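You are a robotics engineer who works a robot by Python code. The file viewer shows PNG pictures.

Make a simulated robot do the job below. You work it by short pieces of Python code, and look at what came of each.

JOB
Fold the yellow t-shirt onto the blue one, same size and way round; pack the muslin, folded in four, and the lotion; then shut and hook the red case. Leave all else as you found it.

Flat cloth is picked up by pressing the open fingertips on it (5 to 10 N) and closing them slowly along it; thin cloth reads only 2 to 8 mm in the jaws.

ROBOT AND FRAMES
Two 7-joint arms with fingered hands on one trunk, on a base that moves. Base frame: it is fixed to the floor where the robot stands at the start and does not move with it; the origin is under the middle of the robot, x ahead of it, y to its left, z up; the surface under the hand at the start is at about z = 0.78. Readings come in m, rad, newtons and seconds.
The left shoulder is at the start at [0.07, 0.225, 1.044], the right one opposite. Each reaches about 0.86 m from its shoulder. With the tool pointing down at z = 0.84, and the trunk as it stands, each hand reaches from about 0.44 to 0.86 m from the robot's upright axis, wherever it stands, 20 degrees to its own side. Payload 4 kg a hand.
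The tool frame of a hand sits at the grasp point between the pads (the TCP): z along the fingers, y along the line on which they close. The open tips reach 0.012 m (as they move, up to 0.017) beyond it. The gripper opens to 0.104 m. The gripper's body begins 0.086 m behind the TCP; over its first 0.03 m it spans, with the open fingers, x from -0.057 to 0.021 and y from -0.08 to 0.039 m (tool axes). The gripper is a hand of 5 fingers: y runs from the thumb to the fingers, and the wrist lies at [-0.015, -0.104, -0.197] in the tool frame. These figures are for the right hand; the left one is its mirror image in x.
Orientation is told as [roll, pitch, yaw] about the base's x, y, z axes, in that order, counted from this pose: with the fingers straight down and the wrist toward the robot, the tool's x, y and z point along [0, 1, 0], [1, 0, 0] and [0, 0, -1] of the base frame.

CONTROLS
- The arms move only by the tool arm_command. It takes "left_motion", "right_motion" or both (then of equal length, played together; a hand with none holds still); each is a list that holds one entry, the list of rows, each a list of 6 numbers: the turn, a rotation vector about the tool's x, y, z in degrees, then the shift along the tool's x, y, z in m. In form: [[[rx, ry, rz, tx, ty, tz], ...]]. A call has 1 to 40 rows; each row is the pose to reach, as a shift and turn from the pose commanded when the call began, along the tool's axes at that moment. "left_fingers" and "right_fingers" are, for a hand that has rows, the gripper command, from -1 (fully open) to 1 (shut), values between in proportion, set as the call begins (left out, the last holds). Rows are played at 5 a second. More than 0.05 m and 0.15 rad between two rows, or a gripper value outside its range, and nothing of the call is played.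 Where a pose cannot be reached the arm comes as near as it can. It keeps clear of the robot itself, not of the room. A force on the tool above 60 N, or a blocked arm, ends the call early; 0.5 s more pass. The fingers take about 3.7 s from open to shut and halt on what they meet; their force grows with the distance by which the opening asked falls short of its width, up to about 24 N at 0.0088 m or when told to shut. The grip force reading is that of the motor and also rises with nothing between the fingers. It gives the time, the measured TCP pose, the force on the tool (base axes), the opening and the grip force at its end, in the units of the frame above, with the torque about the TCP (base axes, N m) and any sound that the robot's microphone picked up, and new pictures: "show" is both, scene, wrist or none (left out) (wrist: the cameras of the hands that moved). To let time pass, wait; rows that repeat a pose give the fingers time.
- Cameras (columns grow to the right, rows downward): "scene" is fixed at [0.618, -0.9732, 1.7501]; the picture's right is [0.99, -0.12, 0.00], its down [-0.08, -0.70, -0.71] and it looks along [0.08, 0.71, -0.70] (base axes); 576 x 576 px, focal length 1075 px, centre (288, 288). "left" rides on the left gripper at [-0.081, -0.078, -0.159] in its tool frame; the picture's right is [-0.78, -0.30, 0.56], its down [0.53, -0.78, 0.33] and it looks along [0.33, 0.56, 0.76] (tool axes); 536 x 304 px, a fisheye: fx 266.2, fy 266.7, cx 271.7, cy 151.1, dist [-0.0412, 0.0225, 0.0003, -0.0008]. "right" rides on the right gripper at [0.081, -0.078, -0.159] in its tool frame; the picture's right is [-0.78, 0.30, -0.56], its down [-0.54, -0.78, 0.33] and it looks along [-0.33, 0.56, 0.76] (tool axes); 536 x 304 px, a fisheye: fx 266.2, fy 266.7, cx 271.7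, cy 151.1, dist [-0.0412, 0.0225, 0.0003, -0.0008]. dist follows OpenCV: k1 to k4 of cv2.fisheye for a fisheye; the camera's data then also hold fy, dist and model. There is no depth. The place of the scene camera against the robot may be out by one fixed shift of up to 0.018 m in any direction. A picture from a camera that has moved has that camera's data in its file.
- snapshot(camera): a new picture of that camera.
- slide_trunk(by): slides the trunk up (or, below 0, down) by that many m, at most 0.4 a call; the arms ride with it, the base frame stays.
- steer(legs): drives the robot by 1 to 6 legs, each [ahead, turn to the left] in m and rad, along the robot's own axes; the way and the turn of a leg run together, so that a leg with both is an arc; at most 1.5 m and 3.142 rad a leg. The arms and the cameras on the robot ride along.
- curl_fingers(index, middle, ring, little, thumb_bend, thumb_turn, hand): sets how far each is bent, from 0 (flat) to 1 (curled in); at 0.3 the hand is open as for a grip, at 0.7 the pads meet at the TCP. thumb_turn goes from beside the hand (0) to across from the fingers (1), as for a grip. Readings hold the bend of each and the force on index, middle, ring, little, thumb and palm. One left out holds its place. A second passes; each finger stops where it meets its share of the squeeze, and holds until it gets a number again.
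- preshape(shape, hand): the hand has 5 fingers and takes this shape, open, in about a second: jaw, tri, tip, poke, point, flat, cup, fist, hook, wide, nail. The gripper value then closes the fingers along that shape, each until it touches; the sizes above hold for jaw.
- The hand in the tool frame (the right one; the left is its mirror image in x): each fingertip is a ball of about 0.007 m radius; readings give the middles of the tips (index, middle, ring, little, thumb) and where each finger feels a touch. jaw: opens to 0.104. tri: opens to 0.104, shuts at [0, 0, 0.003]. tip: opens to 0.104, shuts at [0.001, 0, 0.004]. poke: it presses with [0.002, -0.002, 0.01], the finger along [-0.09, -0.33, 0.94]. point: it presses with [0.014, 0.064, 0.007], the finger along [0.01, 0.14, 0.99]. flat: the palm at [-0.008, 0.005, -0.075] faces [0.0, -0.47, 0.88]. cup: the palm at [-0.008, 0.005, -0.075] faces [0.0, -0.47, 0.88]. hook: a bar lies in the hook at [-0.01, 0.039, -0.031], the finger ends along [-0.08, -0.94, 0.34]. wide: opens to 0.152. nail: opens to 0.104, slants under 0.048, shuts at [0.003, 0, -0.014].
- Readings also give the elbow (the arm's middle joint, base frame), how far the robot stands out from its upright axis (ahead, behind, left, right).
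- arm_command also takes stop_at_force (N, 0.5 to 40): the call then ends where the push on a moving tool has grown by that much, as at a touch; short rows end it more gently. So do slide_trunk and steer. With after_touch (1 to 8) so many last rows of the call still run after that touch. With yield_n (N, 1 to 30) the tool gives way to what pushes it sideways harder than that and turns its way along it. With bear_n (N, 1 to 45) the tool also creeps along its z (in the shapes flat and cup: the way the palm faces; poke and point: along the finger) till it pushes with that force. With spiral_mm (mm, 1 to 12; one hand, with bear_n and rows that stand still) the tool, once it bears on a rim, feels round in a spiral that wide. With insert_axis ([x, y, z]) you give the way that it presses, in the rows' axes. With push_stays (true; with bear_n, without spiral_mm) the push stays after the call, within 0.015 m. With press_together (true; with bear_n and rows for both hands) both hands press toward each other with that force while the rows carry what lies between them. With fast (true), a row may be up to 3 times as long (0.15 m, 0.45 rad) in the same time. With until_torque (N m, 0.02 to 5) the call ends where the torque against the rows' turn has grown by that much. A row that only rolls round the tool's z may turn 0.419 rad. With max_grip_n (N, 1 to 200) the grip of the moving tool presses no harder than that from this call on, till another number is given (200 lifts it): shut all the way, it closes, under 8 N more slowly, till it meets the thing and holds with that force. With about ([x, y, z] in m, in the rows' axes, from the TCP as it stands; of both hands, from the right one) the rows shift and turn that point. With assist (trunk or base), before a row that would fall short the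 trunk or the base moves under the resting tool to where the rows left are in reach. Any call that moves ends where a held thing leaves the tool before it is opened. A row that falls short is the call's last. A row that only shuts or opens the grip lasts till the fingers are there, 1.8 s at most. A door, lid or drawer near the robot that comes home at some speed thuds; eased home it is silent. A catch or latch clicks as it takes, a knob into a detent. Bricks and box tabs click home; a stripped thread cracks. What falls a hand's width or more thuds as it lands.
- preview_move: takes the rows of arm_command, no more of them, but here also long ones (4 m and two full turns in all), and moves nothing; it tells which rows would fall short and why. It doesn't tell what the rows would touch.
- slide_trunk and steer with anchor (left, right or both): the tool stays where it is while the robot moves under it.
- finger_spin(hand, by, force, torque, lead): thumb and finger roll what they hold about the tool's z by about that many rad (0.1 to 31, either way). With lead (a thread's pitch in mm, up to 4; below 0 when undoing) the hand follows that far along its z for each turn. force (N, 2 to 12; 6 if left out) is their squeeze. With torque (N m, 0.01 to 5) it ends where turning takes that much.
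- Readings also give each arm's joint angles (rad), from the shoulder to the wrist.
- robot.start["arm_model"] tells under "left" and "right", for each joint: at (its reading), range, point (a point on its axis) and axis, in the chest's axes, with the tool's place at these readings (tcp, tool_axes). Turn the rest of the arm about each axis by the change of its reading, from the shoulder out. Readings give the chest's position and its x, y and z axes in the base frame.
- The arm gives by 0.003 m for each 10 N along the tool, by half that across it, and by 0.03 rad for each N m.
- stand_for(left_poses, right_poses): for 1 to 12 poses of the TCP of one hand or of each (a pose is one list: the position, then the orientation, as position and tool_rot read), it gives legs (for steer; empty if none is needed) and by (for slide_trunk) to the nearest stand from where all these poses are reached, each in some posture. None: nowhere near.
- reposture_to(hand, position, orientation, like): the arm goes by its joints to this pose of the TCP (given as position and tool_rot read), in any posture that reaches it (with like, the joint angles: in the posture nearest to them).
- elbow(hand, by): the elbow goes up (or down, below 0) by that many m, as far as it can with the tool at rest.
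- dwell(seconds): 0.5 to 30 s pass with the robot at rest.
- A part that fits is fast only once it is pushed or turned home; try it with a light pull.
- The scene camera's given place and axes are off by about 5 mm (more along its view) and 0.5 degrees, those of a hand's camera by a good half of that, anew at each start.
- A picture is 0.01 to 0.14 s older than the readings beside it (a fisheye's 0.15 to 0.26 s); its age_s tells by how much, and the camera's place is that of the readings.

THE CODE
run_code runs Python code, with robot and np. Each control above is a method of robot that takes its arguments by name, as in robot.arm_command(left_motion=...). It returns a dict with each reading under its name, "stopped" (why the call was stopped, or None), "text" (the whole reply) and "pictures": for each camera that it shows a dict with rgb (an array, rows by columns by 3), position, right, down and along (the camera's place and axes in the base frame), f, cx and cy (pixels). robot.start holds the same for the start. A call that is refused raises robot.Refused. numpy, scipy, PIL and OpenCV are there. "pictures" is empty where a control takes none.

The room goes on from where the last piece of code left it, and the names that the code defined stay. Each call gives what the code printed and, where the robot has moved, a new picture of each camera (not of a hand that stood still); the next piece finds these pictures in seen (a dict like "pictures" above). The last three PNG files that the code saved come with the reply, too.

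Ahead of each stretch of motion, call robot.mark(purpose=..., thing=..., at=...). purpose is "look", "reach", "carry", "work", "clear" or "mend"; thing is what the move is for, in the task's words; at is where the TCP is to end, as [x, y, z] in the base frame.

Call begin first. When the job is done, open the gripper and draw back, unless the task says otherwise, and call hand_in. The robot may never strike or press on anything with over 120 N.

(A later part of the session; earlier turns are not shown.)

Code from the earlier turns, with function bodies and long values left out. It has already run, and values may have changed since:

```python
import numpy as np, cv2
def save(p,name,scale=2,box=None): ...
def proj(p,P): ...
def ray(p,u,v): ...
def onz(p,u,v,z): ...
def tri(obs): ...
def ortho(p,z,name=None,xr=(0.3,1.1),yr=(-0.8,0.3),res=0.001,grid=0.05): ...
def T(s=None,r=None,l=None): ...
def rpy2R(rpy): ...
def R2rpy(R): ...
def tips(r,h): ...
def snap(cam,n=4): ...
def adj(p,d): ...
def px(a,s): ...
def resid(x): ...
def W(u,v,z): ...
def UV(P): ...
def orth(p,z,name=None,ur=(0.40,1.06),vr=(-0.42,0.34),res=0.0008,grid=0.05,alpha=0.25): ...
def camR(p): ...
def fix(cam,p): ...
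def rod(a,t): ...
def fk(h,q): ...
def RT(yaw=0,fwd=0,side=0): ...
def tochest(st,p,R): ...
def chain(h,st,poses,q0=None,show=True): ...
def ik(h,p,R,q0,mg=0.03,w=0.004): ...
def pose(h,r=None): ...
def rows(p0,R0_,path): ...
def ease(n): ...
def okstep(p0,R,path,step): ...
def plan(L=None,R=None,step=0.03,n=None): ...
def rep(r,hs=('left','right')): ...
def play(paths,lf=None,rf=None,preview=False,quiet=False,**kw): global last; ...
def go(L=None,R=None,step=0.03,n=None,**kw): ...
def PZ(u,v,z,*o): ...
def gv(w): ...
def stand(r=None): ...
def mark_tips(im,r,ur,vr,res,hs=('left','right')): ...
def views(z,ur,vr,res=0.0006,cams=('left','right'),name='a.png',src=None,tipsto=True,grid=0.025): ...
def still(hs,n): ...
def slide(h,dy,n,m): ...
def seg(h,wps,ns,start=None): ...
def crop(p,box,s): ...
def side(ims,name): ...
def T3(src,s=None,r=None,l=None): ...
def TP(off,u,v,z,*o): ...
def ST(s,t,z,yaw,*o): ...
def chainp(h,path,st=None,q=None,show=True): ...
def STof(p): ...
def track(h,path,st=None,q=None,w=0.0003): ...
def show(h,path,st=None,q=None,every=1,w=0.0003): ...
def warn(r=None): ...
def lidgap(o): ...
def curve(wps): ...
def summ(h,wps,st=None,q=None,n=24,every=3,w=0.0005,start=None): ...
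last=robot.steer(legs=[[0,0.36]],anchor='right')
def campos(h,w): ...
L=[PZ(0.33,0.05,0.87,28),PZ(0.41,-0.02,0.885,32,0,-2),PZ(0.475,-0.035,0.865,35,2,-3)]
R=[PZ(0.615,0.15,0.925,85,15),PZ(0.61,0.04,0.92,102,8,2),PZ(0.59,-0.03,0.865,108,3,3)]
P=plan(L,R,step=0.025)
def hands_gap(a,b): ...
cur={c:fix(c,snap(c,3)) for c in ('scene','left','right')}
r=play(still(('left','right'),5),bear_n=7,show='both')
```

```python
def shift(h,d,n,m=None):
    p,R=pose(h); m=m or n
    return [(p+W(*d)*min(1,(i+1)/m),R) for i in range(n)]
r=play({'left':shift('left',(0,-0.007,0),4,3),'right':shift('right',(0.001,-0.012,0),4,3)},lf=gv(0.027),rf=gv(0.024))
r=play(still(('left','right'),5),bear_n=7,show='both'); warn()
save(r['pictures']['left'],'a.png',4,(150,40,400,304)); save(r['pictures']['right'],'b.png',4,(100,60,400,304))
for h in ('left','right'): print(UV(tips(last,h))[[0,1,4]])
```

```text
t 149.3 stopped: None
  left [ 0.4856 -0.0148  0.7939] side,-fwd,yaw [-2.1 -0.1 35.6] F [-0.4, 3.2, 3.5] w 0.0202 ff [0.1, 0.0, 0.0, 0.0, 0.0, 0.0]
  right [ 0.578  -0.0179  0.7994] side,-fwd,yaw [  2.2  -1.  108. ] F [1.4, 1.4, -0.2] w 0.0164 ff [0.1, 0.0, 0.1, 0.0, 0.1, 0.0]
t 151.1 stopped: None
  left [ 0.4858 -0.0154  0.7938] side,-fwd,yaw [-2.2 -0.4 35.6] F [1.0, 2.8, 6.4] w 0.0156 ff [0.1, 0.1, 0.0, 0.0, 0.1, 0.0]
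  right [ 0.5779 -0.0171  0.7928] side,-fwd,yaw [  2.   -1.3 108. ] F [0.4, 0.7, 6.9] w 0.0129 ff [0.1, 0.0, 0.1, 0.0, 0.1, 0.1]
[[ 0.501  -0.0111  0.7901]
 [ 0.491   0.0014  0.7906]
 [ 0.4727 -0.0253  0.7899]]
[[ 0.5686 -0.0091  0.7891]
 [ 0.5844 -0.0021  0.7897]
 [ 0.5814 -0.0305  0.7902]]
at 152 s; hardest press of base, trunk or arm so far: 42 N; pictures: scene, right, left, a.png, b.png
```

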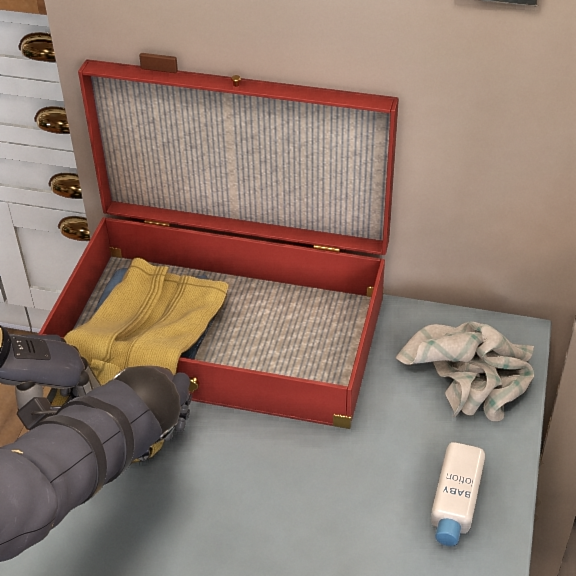

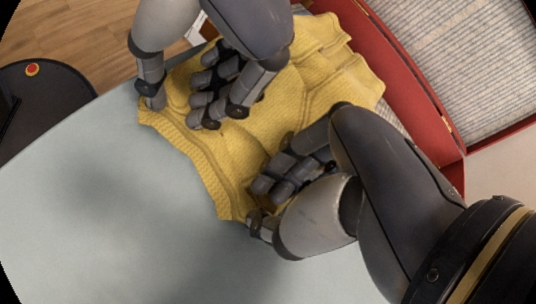

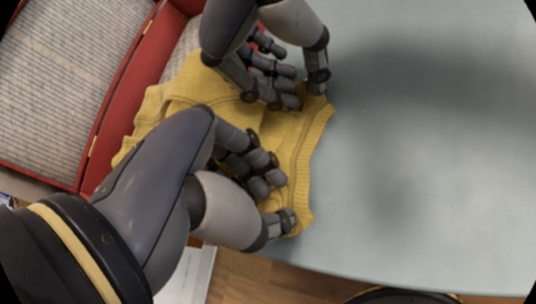

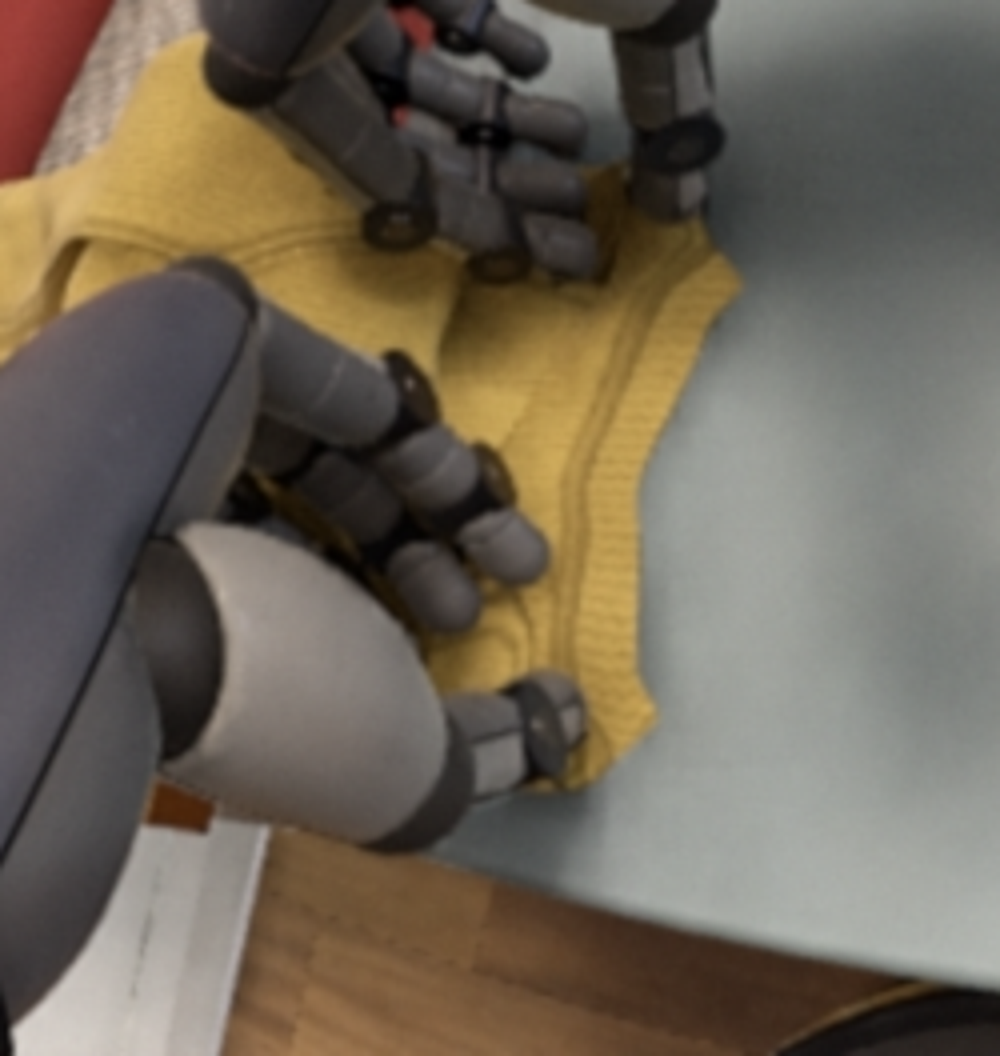

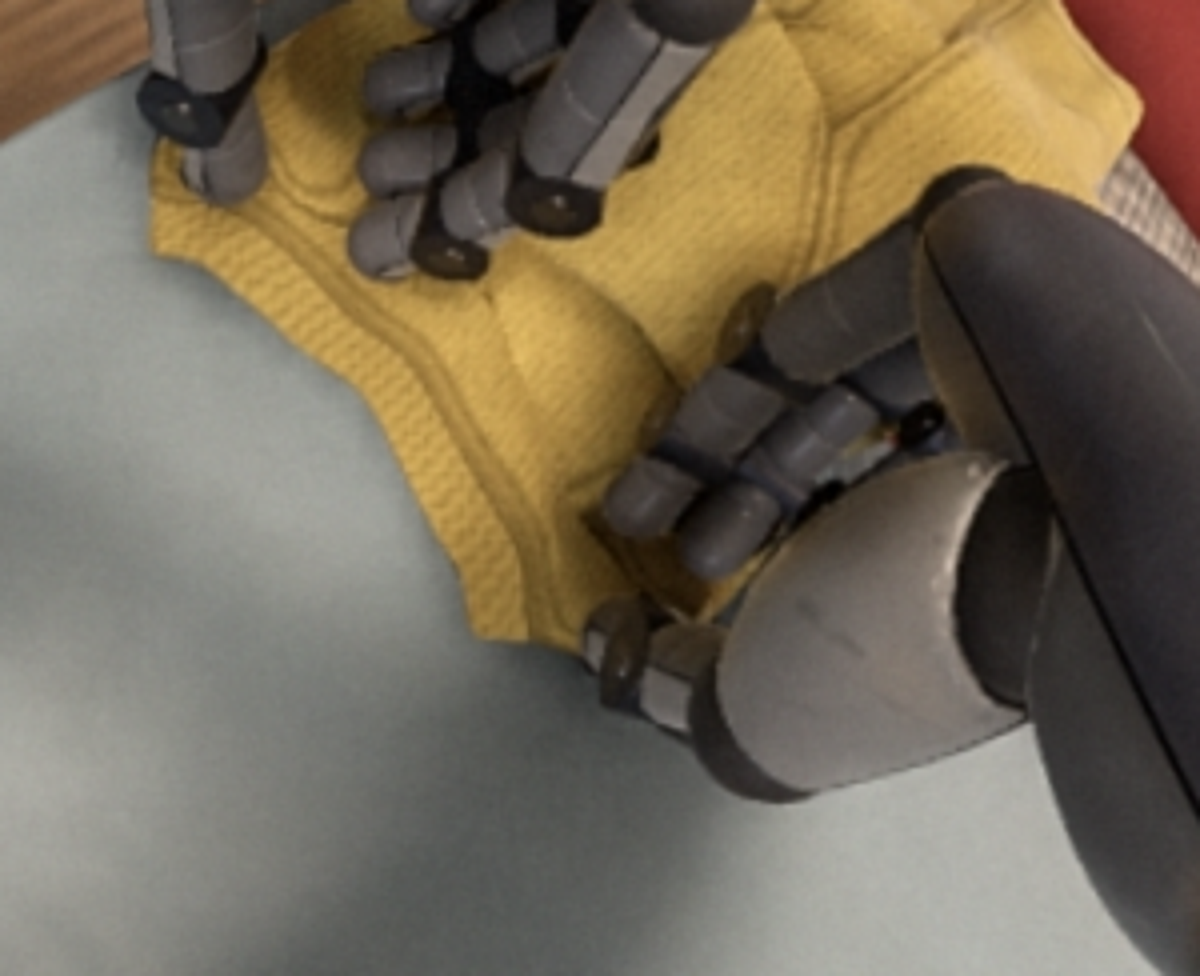

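```python
robot.mark(purpose='mend',thing='yellow t-shirt, both shoulders: make room for the pinch',at=W(0.578,-0.02,0.81).tolist())
P={}
for h in ('left','right'):
    p,R=pose(h); P[h]=[(p+W(0,-0.003,0),R),(p+W(0,-0.006,0),R),(p+W(0,-0.009,0),R),(p+W(0,-0.009,0.01),R),(p+W(0,-0.009,0.022),R)]
play(P)
P={h:shift(h,(0,-0.002,0.003),4) for h in ('left','right')}
r=play(P,lf=gv(0.035),rf=gv(0.036),show='both'); warn()
cur={c:fix(c,snap(c,2)) for c in ('scene','left','right')}
side([mark_tips(orth(cur[c],0.784,None,(0.42,0.66),(-0.1,0.08),0.0004,grid=0.02,alpha=0.15),last,(0.42,0.66),(-0.1,0.08),0.0004) for c in ('left','right')],'c.png')
```

```text
t 153.4 stopped: stopped in row 5 (right hand): the held thing left the tool; the commanded pose is now the measured one
  left [ 0.485  -0.0249  0.8123] side,-fwd,yaw [-2.2  0.1 35.6] F [-0.8, -0.6, -0.6] w 0.0181 ff [0.0, 0.1, 0.0, 0.0, 0.0, 0.1]
  right [ 0.5778 -0.0273  0.8124] side,-fwd,yaw [  2.1  -1.1 108. ] F [1.4, 0.3, -0.8] w 0.0202 ff [0.1, 0.1, 0.0, 0.0, 0.0, 0.0]
t 155.7 stopped: None
  left [ 0.4858 -0.0271  0.815 ] side,-fwd,yaw [-2.2  0.1 35.6] F [0.2, 0.1, -0.6] w 0.0325 ff [0.0, 0.0, 0.1, 0.0, 0.1, 0.0]
  right [ 0.578  -0.0291  0.8155] side,-fwd,yaw [  2.1  -1.1 108. ] F [1.2, 0.9, -0.4] w 0.0343 ff [0.0, 0.1, 0.1, 0.0, 0.0, 0.0]
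at 156 s; hardest press of base, trunk or arm so far: 42 N; pictures: scene, right, left, c.png
```

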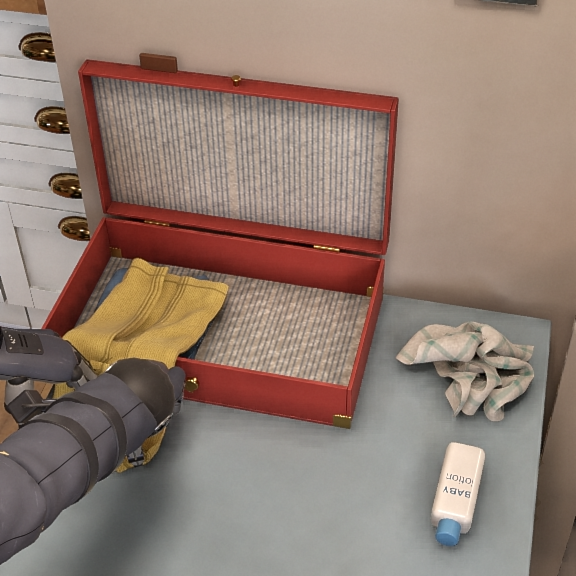

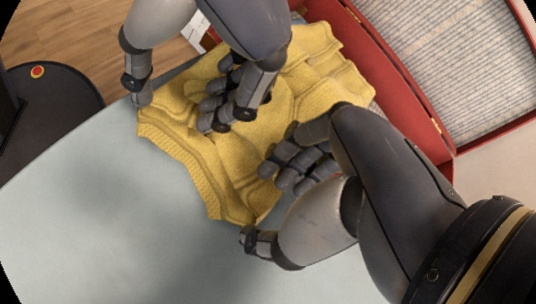

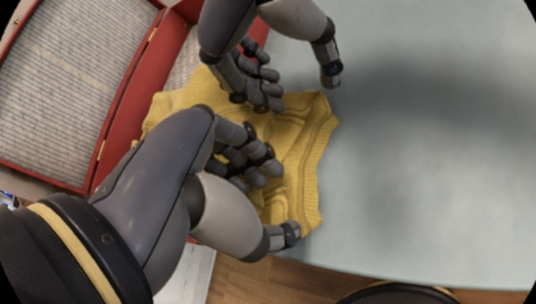

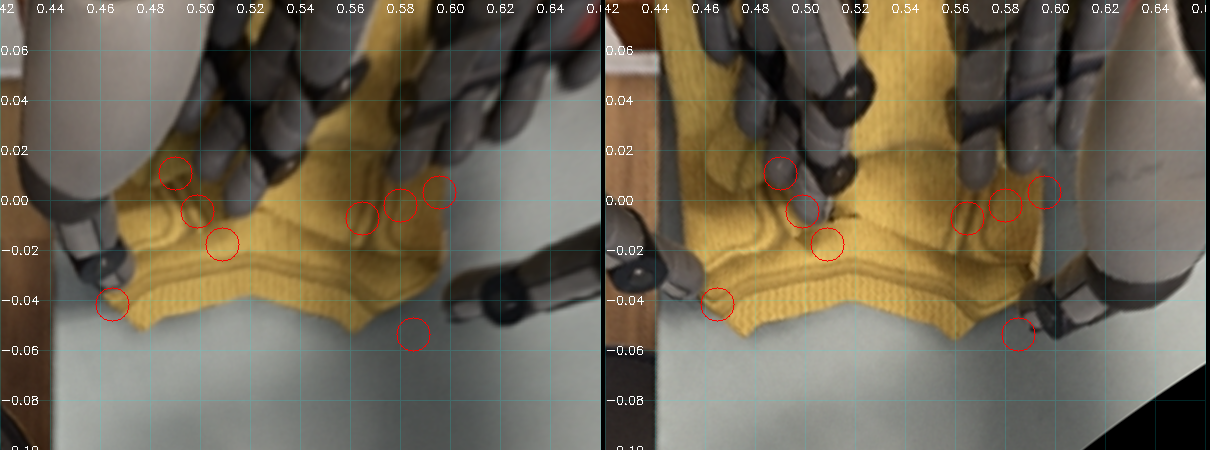

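```python
robot.mark(purpose='reach',thing='yellow t-shirt, both shoulders',at=W(0.577,-0.0205,0.793).tolist())
go([PZ(0.483,-0.0215,0.796,35,0,-2)],[PZ(0.577,-0.0205,0.796,108,2,2)],step=0.008)
if abs(last['right_contact_force'][1])<7:
    play(still(('left','right'),3),bear_n=7)
    robot.mark(purpose='work',thing='yellow t-shirt: fold the collar half over in the case',at=W(0.578,0.215,0.835).tolist())
    r=play({'left':slide('left',0.004,9,6),'right':slide('right',0.008,9,6)},lf=1,rf=1,bear_n=7,show='both'); warn()
    save(r['pictures']['left'],'a.png',4,(150,40,400,304)); save(r['pictures']['right'],'b.png',4,(100,60,400,304))
    for h in ('left','right'): print(r[h+'_grip_force'],r[h+'_fingertips'])
```

```text
t 156.8 stopped: None
  left [ 0.4827 -0.0224  0.797 ] side,-fwd,yaw [-2.2  0.  35. ] F [0.4, 0.6, 0.0] w 0.0325 ff [0.1, 0.0, 0.1, 0.0, 0.0, 0.1]
  right [ 0.5766 -0.0209  0.7961] side,-fwd,yaw [  2.1  -2.1 108.1] F [1.0, 0.2, 0.9] w 0.0343 ff [0.0, 0.0, 0.0, 0.1, 0.0, 0.1]
t 158.0 stopped: None
  left [ 0.4836 -0.0223  0.7941] side,-fwd,yaw [-2.2 -0.5 35.1] F [-1.0, 1.1, 8.0] w 0.0345 ff [0.1, 0.0, 0.0, 0.0, 0.0, 0.0]
  right [ 0.5757 -0.0198  0.793 ] side,-fwd,yaw [  2.   -2.4 108.1] F [0.7, 0.0, 4.6] w 0.0345 ff [0.1, 0.1, 0.0, 0.0, 0.1, 0.1]
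t 160.2 stopped: None
  left [ 0.4872 -0.02    0.7941] side,-fwd,yaw [-2.  -0.3 35. ] F [1.4, 0.8, 5.8] w 0.0 ff [0.0, 0.0, 0.0, 0.0, 0.0, 0.0]
  right [ 0.5733 -0.0108  0.794 ] side,-fwd,yaw [  2.   -2.4 108.1] F [-0.3, 1.9, 7.2] w 0.0 ff [0.0, 0.0, 0.0, 0.0, 0.1, 0.1]
23.9 [[-0.0056, 0.0038, 0.0048], [0.0115, 0.0086, 0.0038], [0.0269, -0.0013, -0.0016], [0.0425, 0.0015, -0.0121], [0.001, -0.0066, 0.0042]]
24.1 [[0.0085, 0.0057, 0.0052], [-0.011, 0.0074, 0.0035], [-0.0274, 0.0006, 0.0002], [-0.0428, 0.0013, -0.0121], [0.0003, -0.0073, 0.004]]
at 160 s; hardest press of base, trunk or arm so far: 42 N; pictures: scene, right, left, a.png, b.png
```

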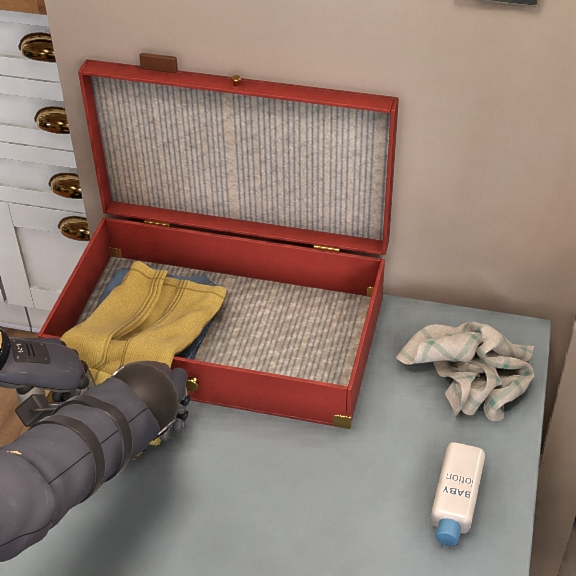

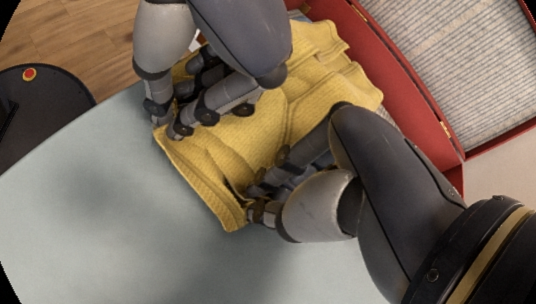

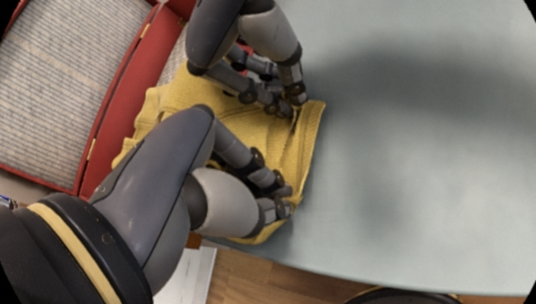

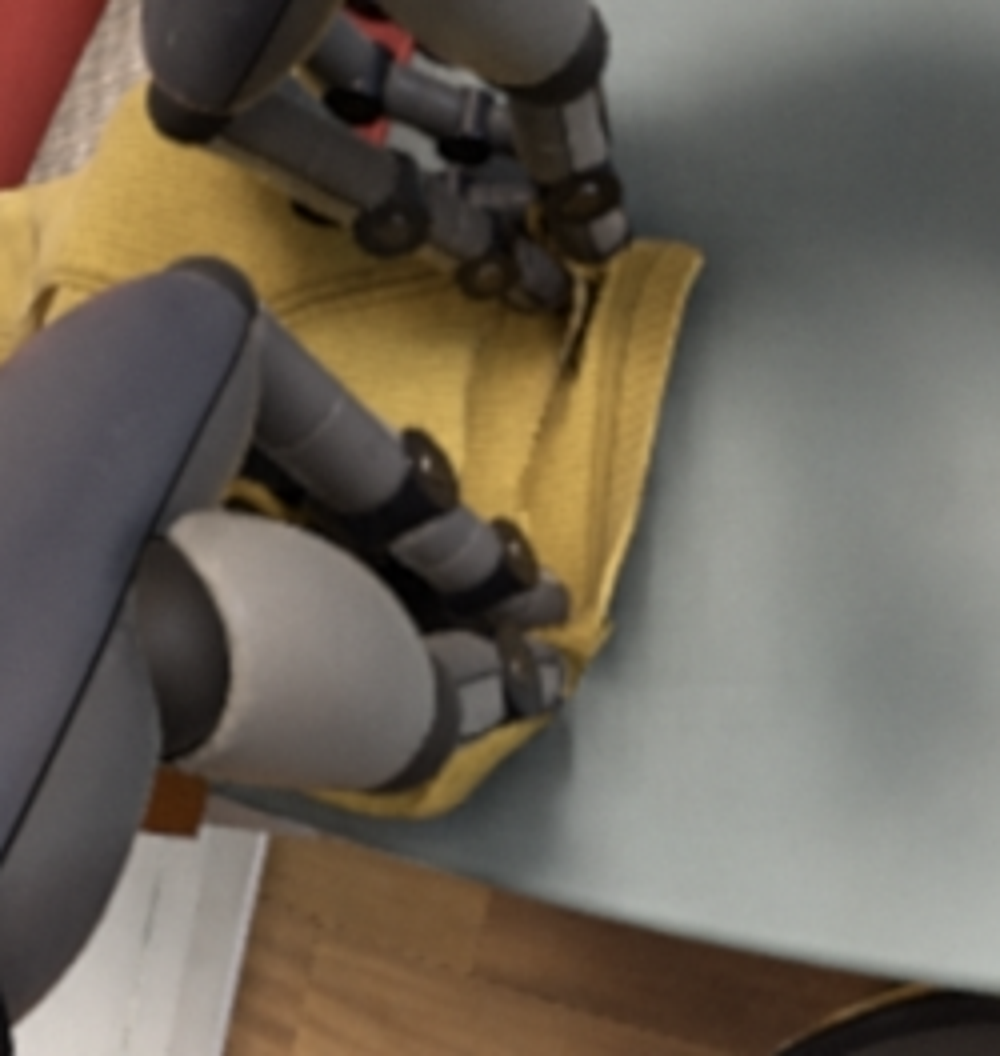

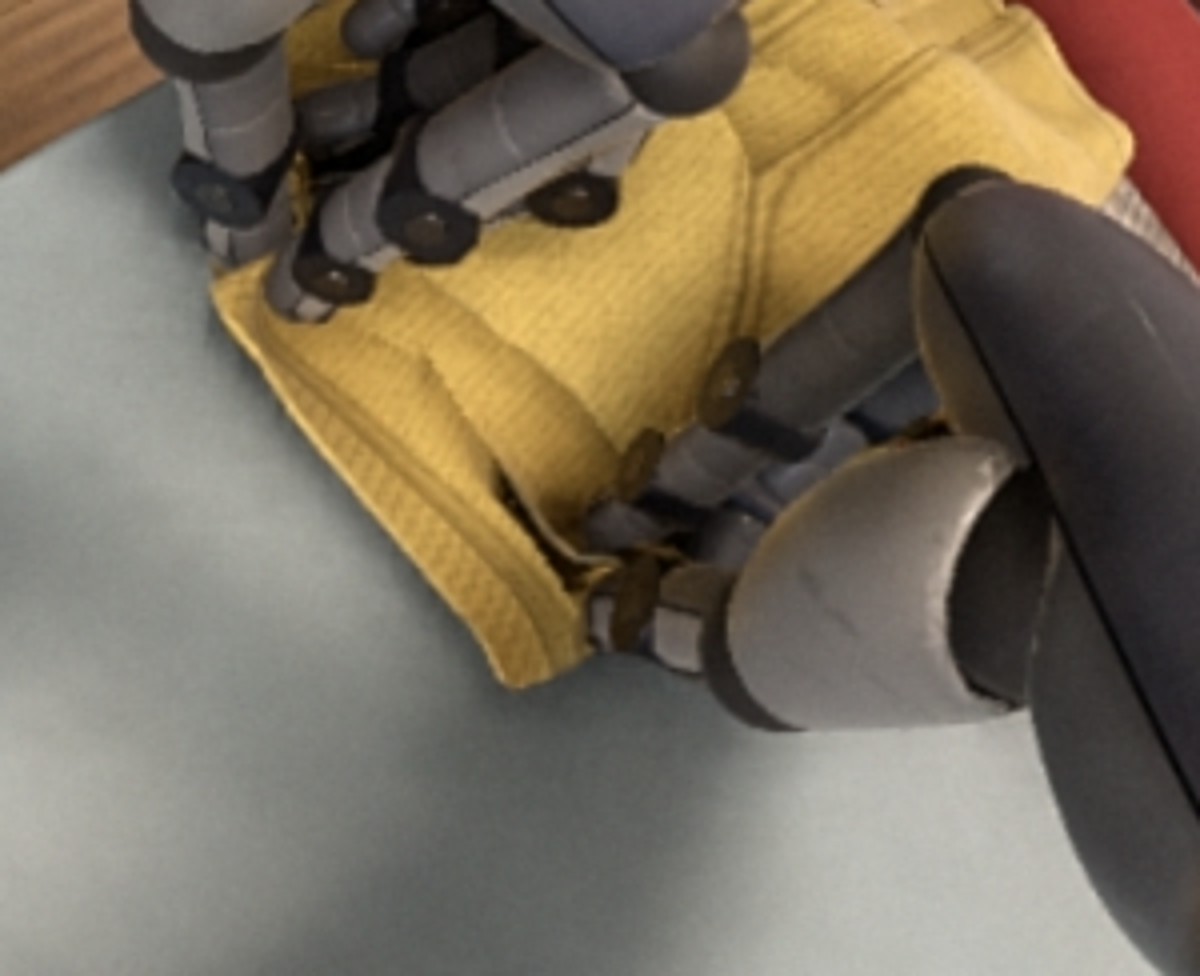

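```python
print(UV(onz(fix('scene',seen['scene']),134,261,0.808)),UV(onz(fix('scene',seen['scene']),226,287,0.805)))
vz=[(-0.022,0.83),(-0.014,0.873),(0.015,0.918),(0.055,0.945),(0.095,0.95)]
L=[PZ(0.486,v-0.003,z,y,0,-2) for (v,z),y in zip(vz,(35,35,36,36,37))]
R=[PZ(0.574,v+0.004,z,108,2,2) for v,z in vz]
P=plan(L,R,step=0.016); print(min(hands_gap(a,b) for a,b in zip(P['left'],P['right']))); show('left',P['left'],every=5)
def reach(P):
    t=robot.preview_move(**{h+'_motion':[rows(*pose(h),p)] for h,p in P.items()})['text']; ok=t.startswith('every')
    if not ok: print(t)
    return ok
if reach(P):
    r=play(P,show='both'); warn()
    save(r['pictures']['left'],'a.png',2.5); save(r['pictures']['right'],'b.png',2.5)
```

```text
[0.4812 0.247  0.808 ] [0.6094 0.2296 0.805 ]
0.004185420849837317
left err 0.000 mg 0.29 [ 0.39 -0.03 -1.24  1.79 -0.25 -1.72  1.24] el [0.17 0.14 0.97] wr [ 0.39 -0.06  1.06] lidgap 0.185
left err 0.000 mg 0.12 [ 0.48  0.03 -1.08  2.   -0.14 -1.89  1.1 ] el [0.19 0.18 0.99] wr [ 0.39 -0.    1.14] lidgap 0.149
t 163.5 stopped: None
  left [0.4856 0.0933 0.9469] side,-fwd,yaw [-2.1  0.3 37. ] F [0.2, 2.3, 0.9] w 0.0 ff [0.0, 0.0, 0.1, 0.0, 0.0, 0.0]
  right [0.574  0.0985 0.9454] side,-fwd,yaw [  2.1  -1.4 108. ] F [-0.3, 0.7, 0.1] w 0.0 ff [0.1, 0.0, 0.0, 0.1, 0.0, 0.1]
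at 164 s; hardest press of base, trunk or arm so far: 42 N; pictures: scene, right, left, a.png, b.png
```

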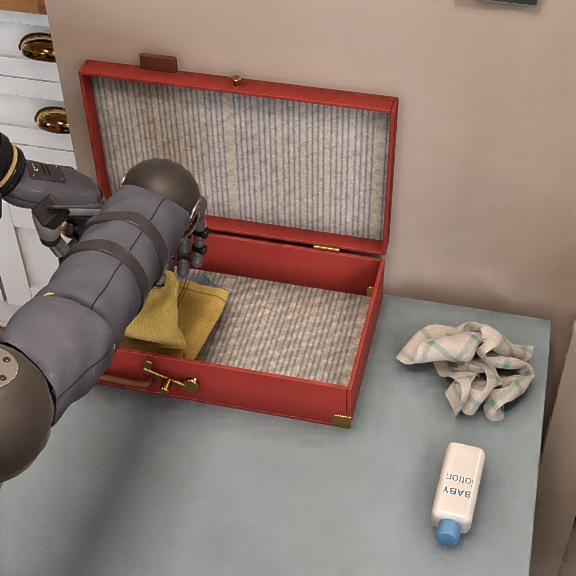

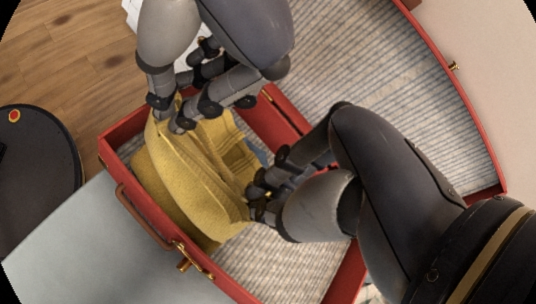

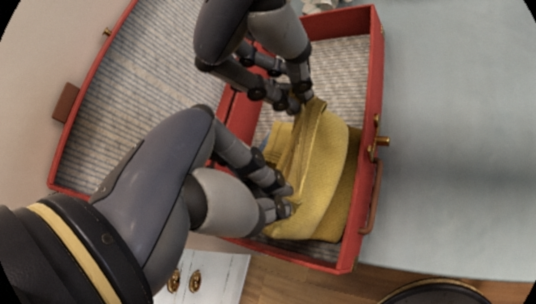

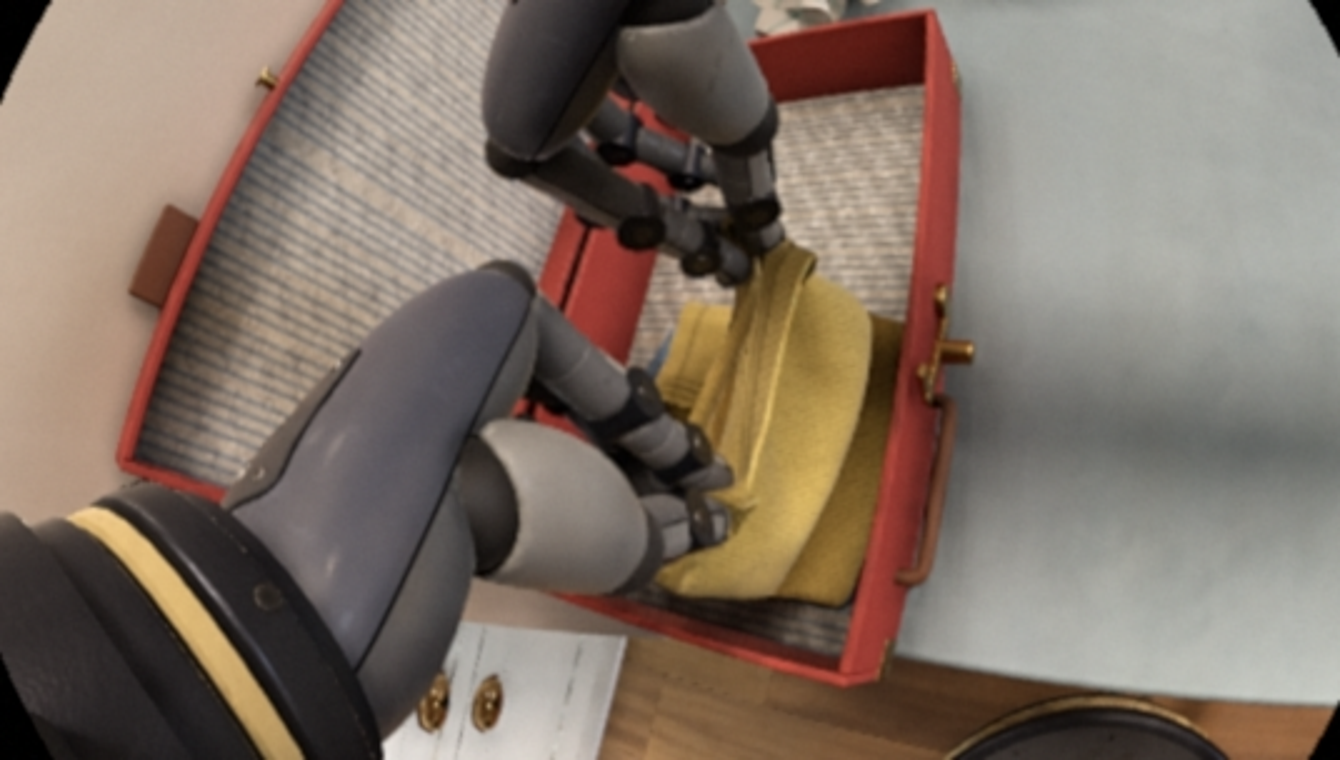

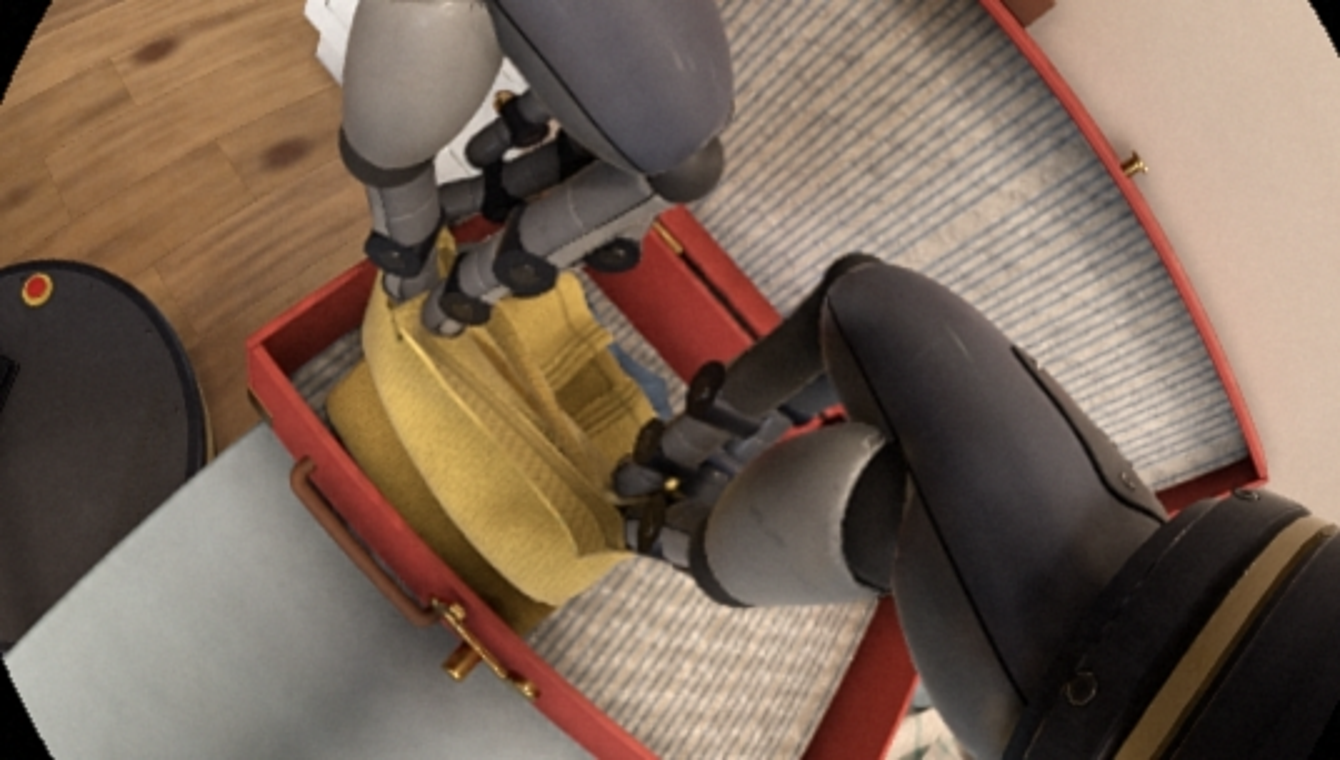

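```python
vz=[(0.14,0.937),(0.18,0.905),(0.207,0.868),(0.219,0.838)]
L=[PZ(0.485,v-0.002,z,y,f,-2) for (v,z),y,f in zip(vz,(37,38,38,38),(0,-1,-2,-3))]
R=[PZ(0.575,v+0.002,z,107,f,2) for (v,z),f in zip(vz,(1,0,-1,-2))]
P=plan(L,R,step=0.016); print(min(hands_gap(a,b) for a,b in zip(P['left'],P['right']))); show('left',P['left'],every=4)
if reach(P):
    r=play(P,show='both'); warn()
    save(r['pictures']['left'],'a.png',2.5); save(r['pictures']['right'],'b.png',2.5)
    side([mark_tips(orth(fix(c,r['pictures'][c]),0.815,None,(0.42,0.66),(0.04,0.30),0.0004,grid=0.02,alpha=0.15),last,(0.42,0.66),(0.04,0.30),0.0004) for c in ('left','right')],'c.png')
```

```text
-0.0063511613200520345
left err 0.000 mg 0.26 [ 0.49  0.26 -0.91  2.03  0.03 -1.75  1.03] el [0.15 0.24 1.  ] wr [0.39 0.1  1.13] lidgap 0.096
left err 0.000 mg 0.49 [ 0.45  0.38 -0.87  1.89  0.09 -1.52  1.01] el [0.11 0.27 1.  ] wr [0.39 0.16 1.07] lidgap 0.057
t 166.5 stopped: None
  left [0.4851 0.2175 0.8383] side,-fwd,yaw [-1.8  2.6 38. ] F [0.8, 0.3, 3.3] w 0.0 ff [0.1, 0.0, 0.0, 0.0, 0.1, 0.1]
  right [0.5753 0.2214 0.8387] side,-fwd,yaw [  1.6   1.5 106.9] F [0.5, -0.7, 0.9] w 0.0 ff [0.0, 0.0, 0.0, 0.0, 0.0, 0.0]
at 167 s; hardest press of base, trunk or arm so far: 42 N; pictures: scene, right, left, a.png, b.png, c.png
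```

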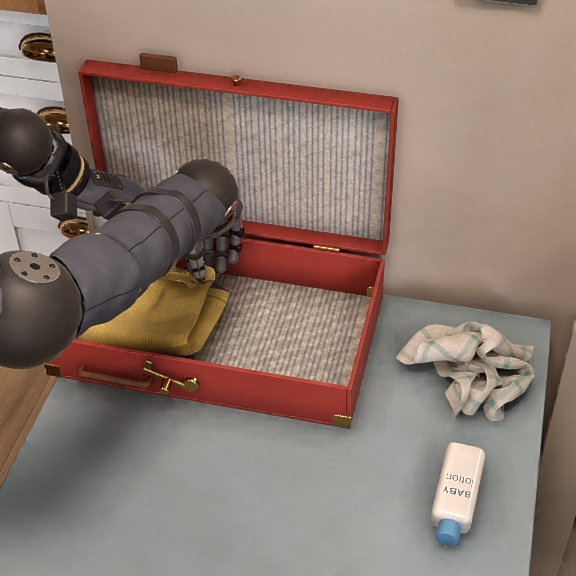

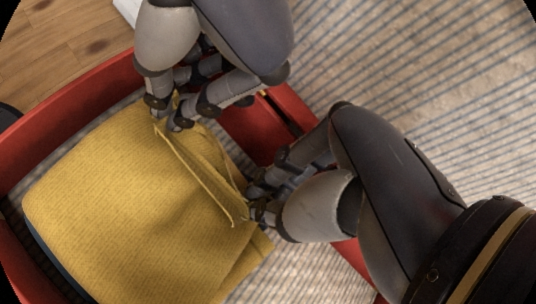

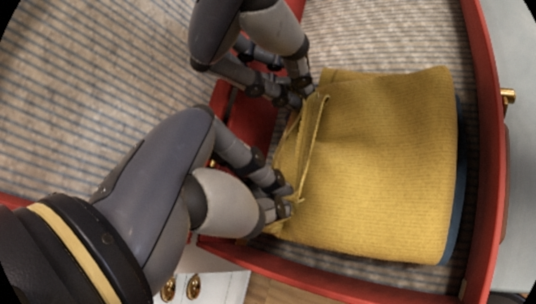

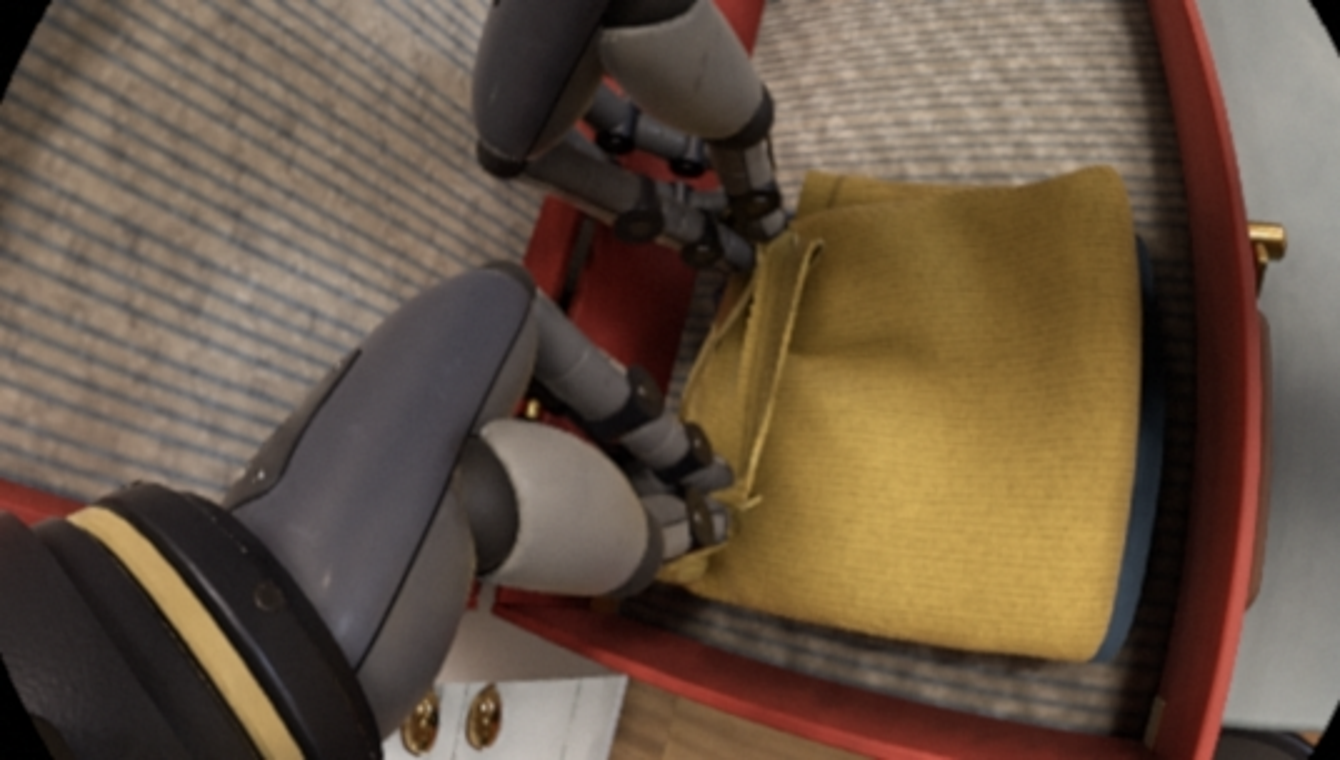

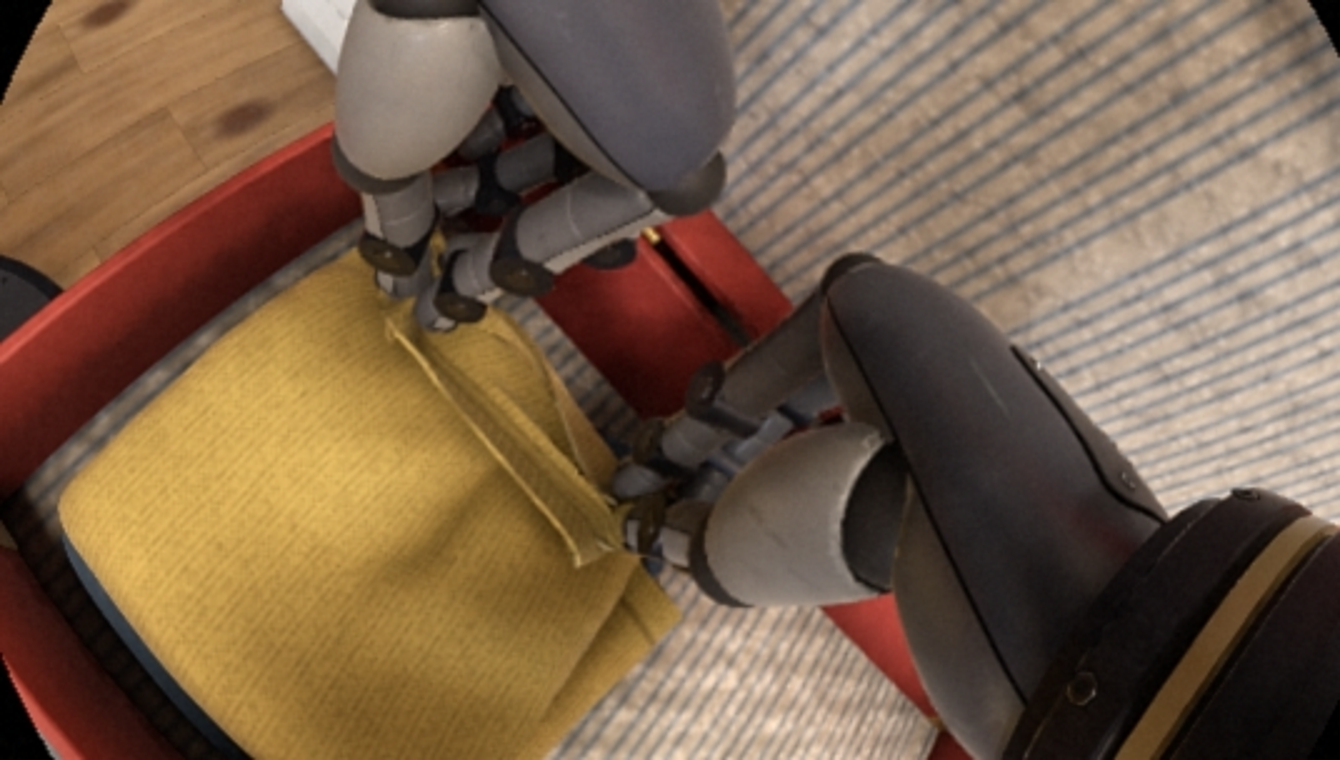

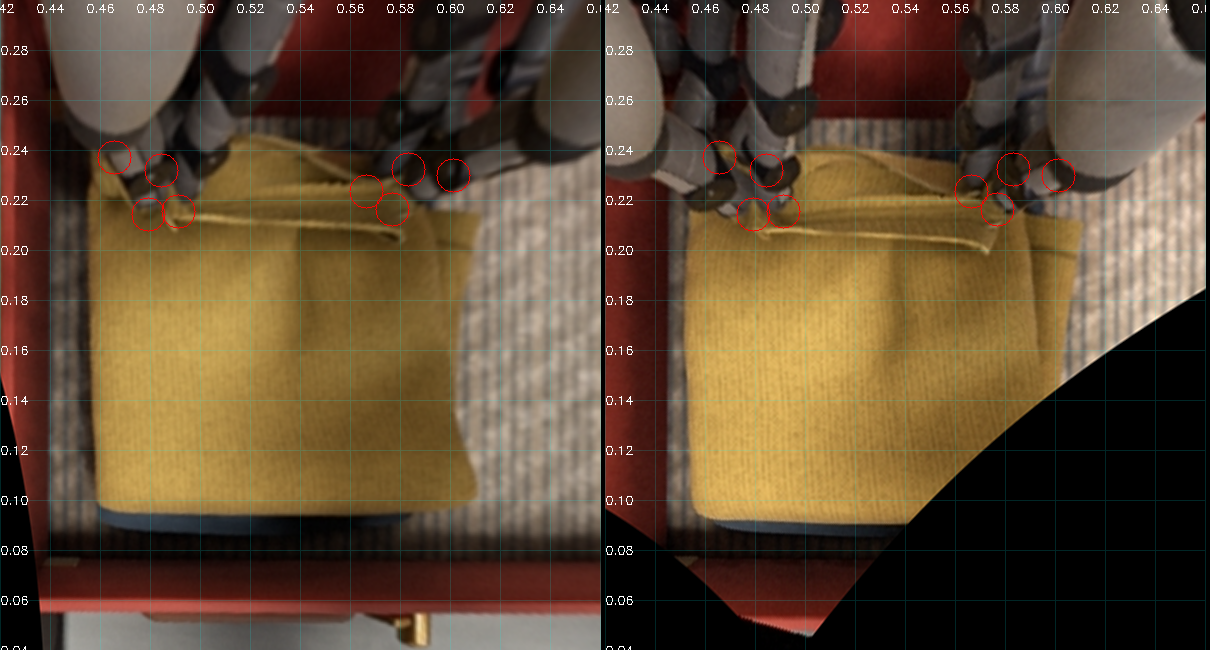

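```python
robot.mark(purpose='clear',thing='yellow t-shirt',at=W(0.60,0.19,0.91).tolist())
P={'left':seg('left',[PZ(0.484,0.219,0.839,37,3,-2),PZ(0.487,0.228,0.843,38,14,-2),PZ(0.486,0.232,0.852,38,18,-2),PZ(0.475,0.205,0.90,35,15,-2)],[2,4,2,3]),
   'right':seg('right',[PZ(0.577,0.222,0.839,105,4,2),PZ(0.581,0.235,0.842,100,15,2),PZ(0.585,0.243,0.85,98,20,2),PZ(0.60,0.215,0.905,98,15,2)],[2,4,2,3])}
print(np.round([hands_gap(a,b) for a,b in zip(P['left'],P['right'])],3)); show('left',P['left'],every=4)
if reach(P):
    r=play(P,lf=gv(0.022),rf=gv(0.022),show='both'); warn()
    save(r['pictures']['left'],'a.png',2.5); save(r['pictures']['right'],'b.png',2.5)
    side([orth(fix(c,r['pictures'][c]),0.815,None,(0.42,0.66),(0.04,0.30),0.0004,grid=0.02,alpha=0.15) for c in ('scene','left','right')],'c.png')
```

```text
[0.002 0.012 0.016 0.021 0.025 0.029 0.034 0.038 0.047 0.055 0.063]
left err 0.000 mg 0.65 [ 0.33  0.43 -0.89  1.86 -0.13 -1.28  1.07] el [0.07 0.26 0.99] wr [0.37 0.16 1.02] lidgap 0.068
left err 0.000 mg 0.61 [ 0.28  0.45 -0.9   1.9  -0.34 -1.2   1.16] el [0.06 0.26 0.99] wr [0.35 0.15 1.01] lidgap 0.082
t 169.3 stopped: None
  left [0.4751 0.2043 0.9005] side,-fwd,yaw [ -2.2 -14.6  35. ] F [0.5, 1.5, -1.0] w 0.0204 ff [0.0, 0.0, 0.1, 0.0, 0.1, 0.1]
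  right [0.6005 0.2149 0.9047] side,-fwd,yaw [  2.3 -14.8  97.7] F [0.1, 0.9, -0.1] w 0.0224 ff [0.1, 0.0, 0.0, 0.1, 0.1, 0.0]
at 169 s; hardest press of base, trunk or arm so far: 42 N; pictures: scene, right, left, a.png, b.png, c.png
```

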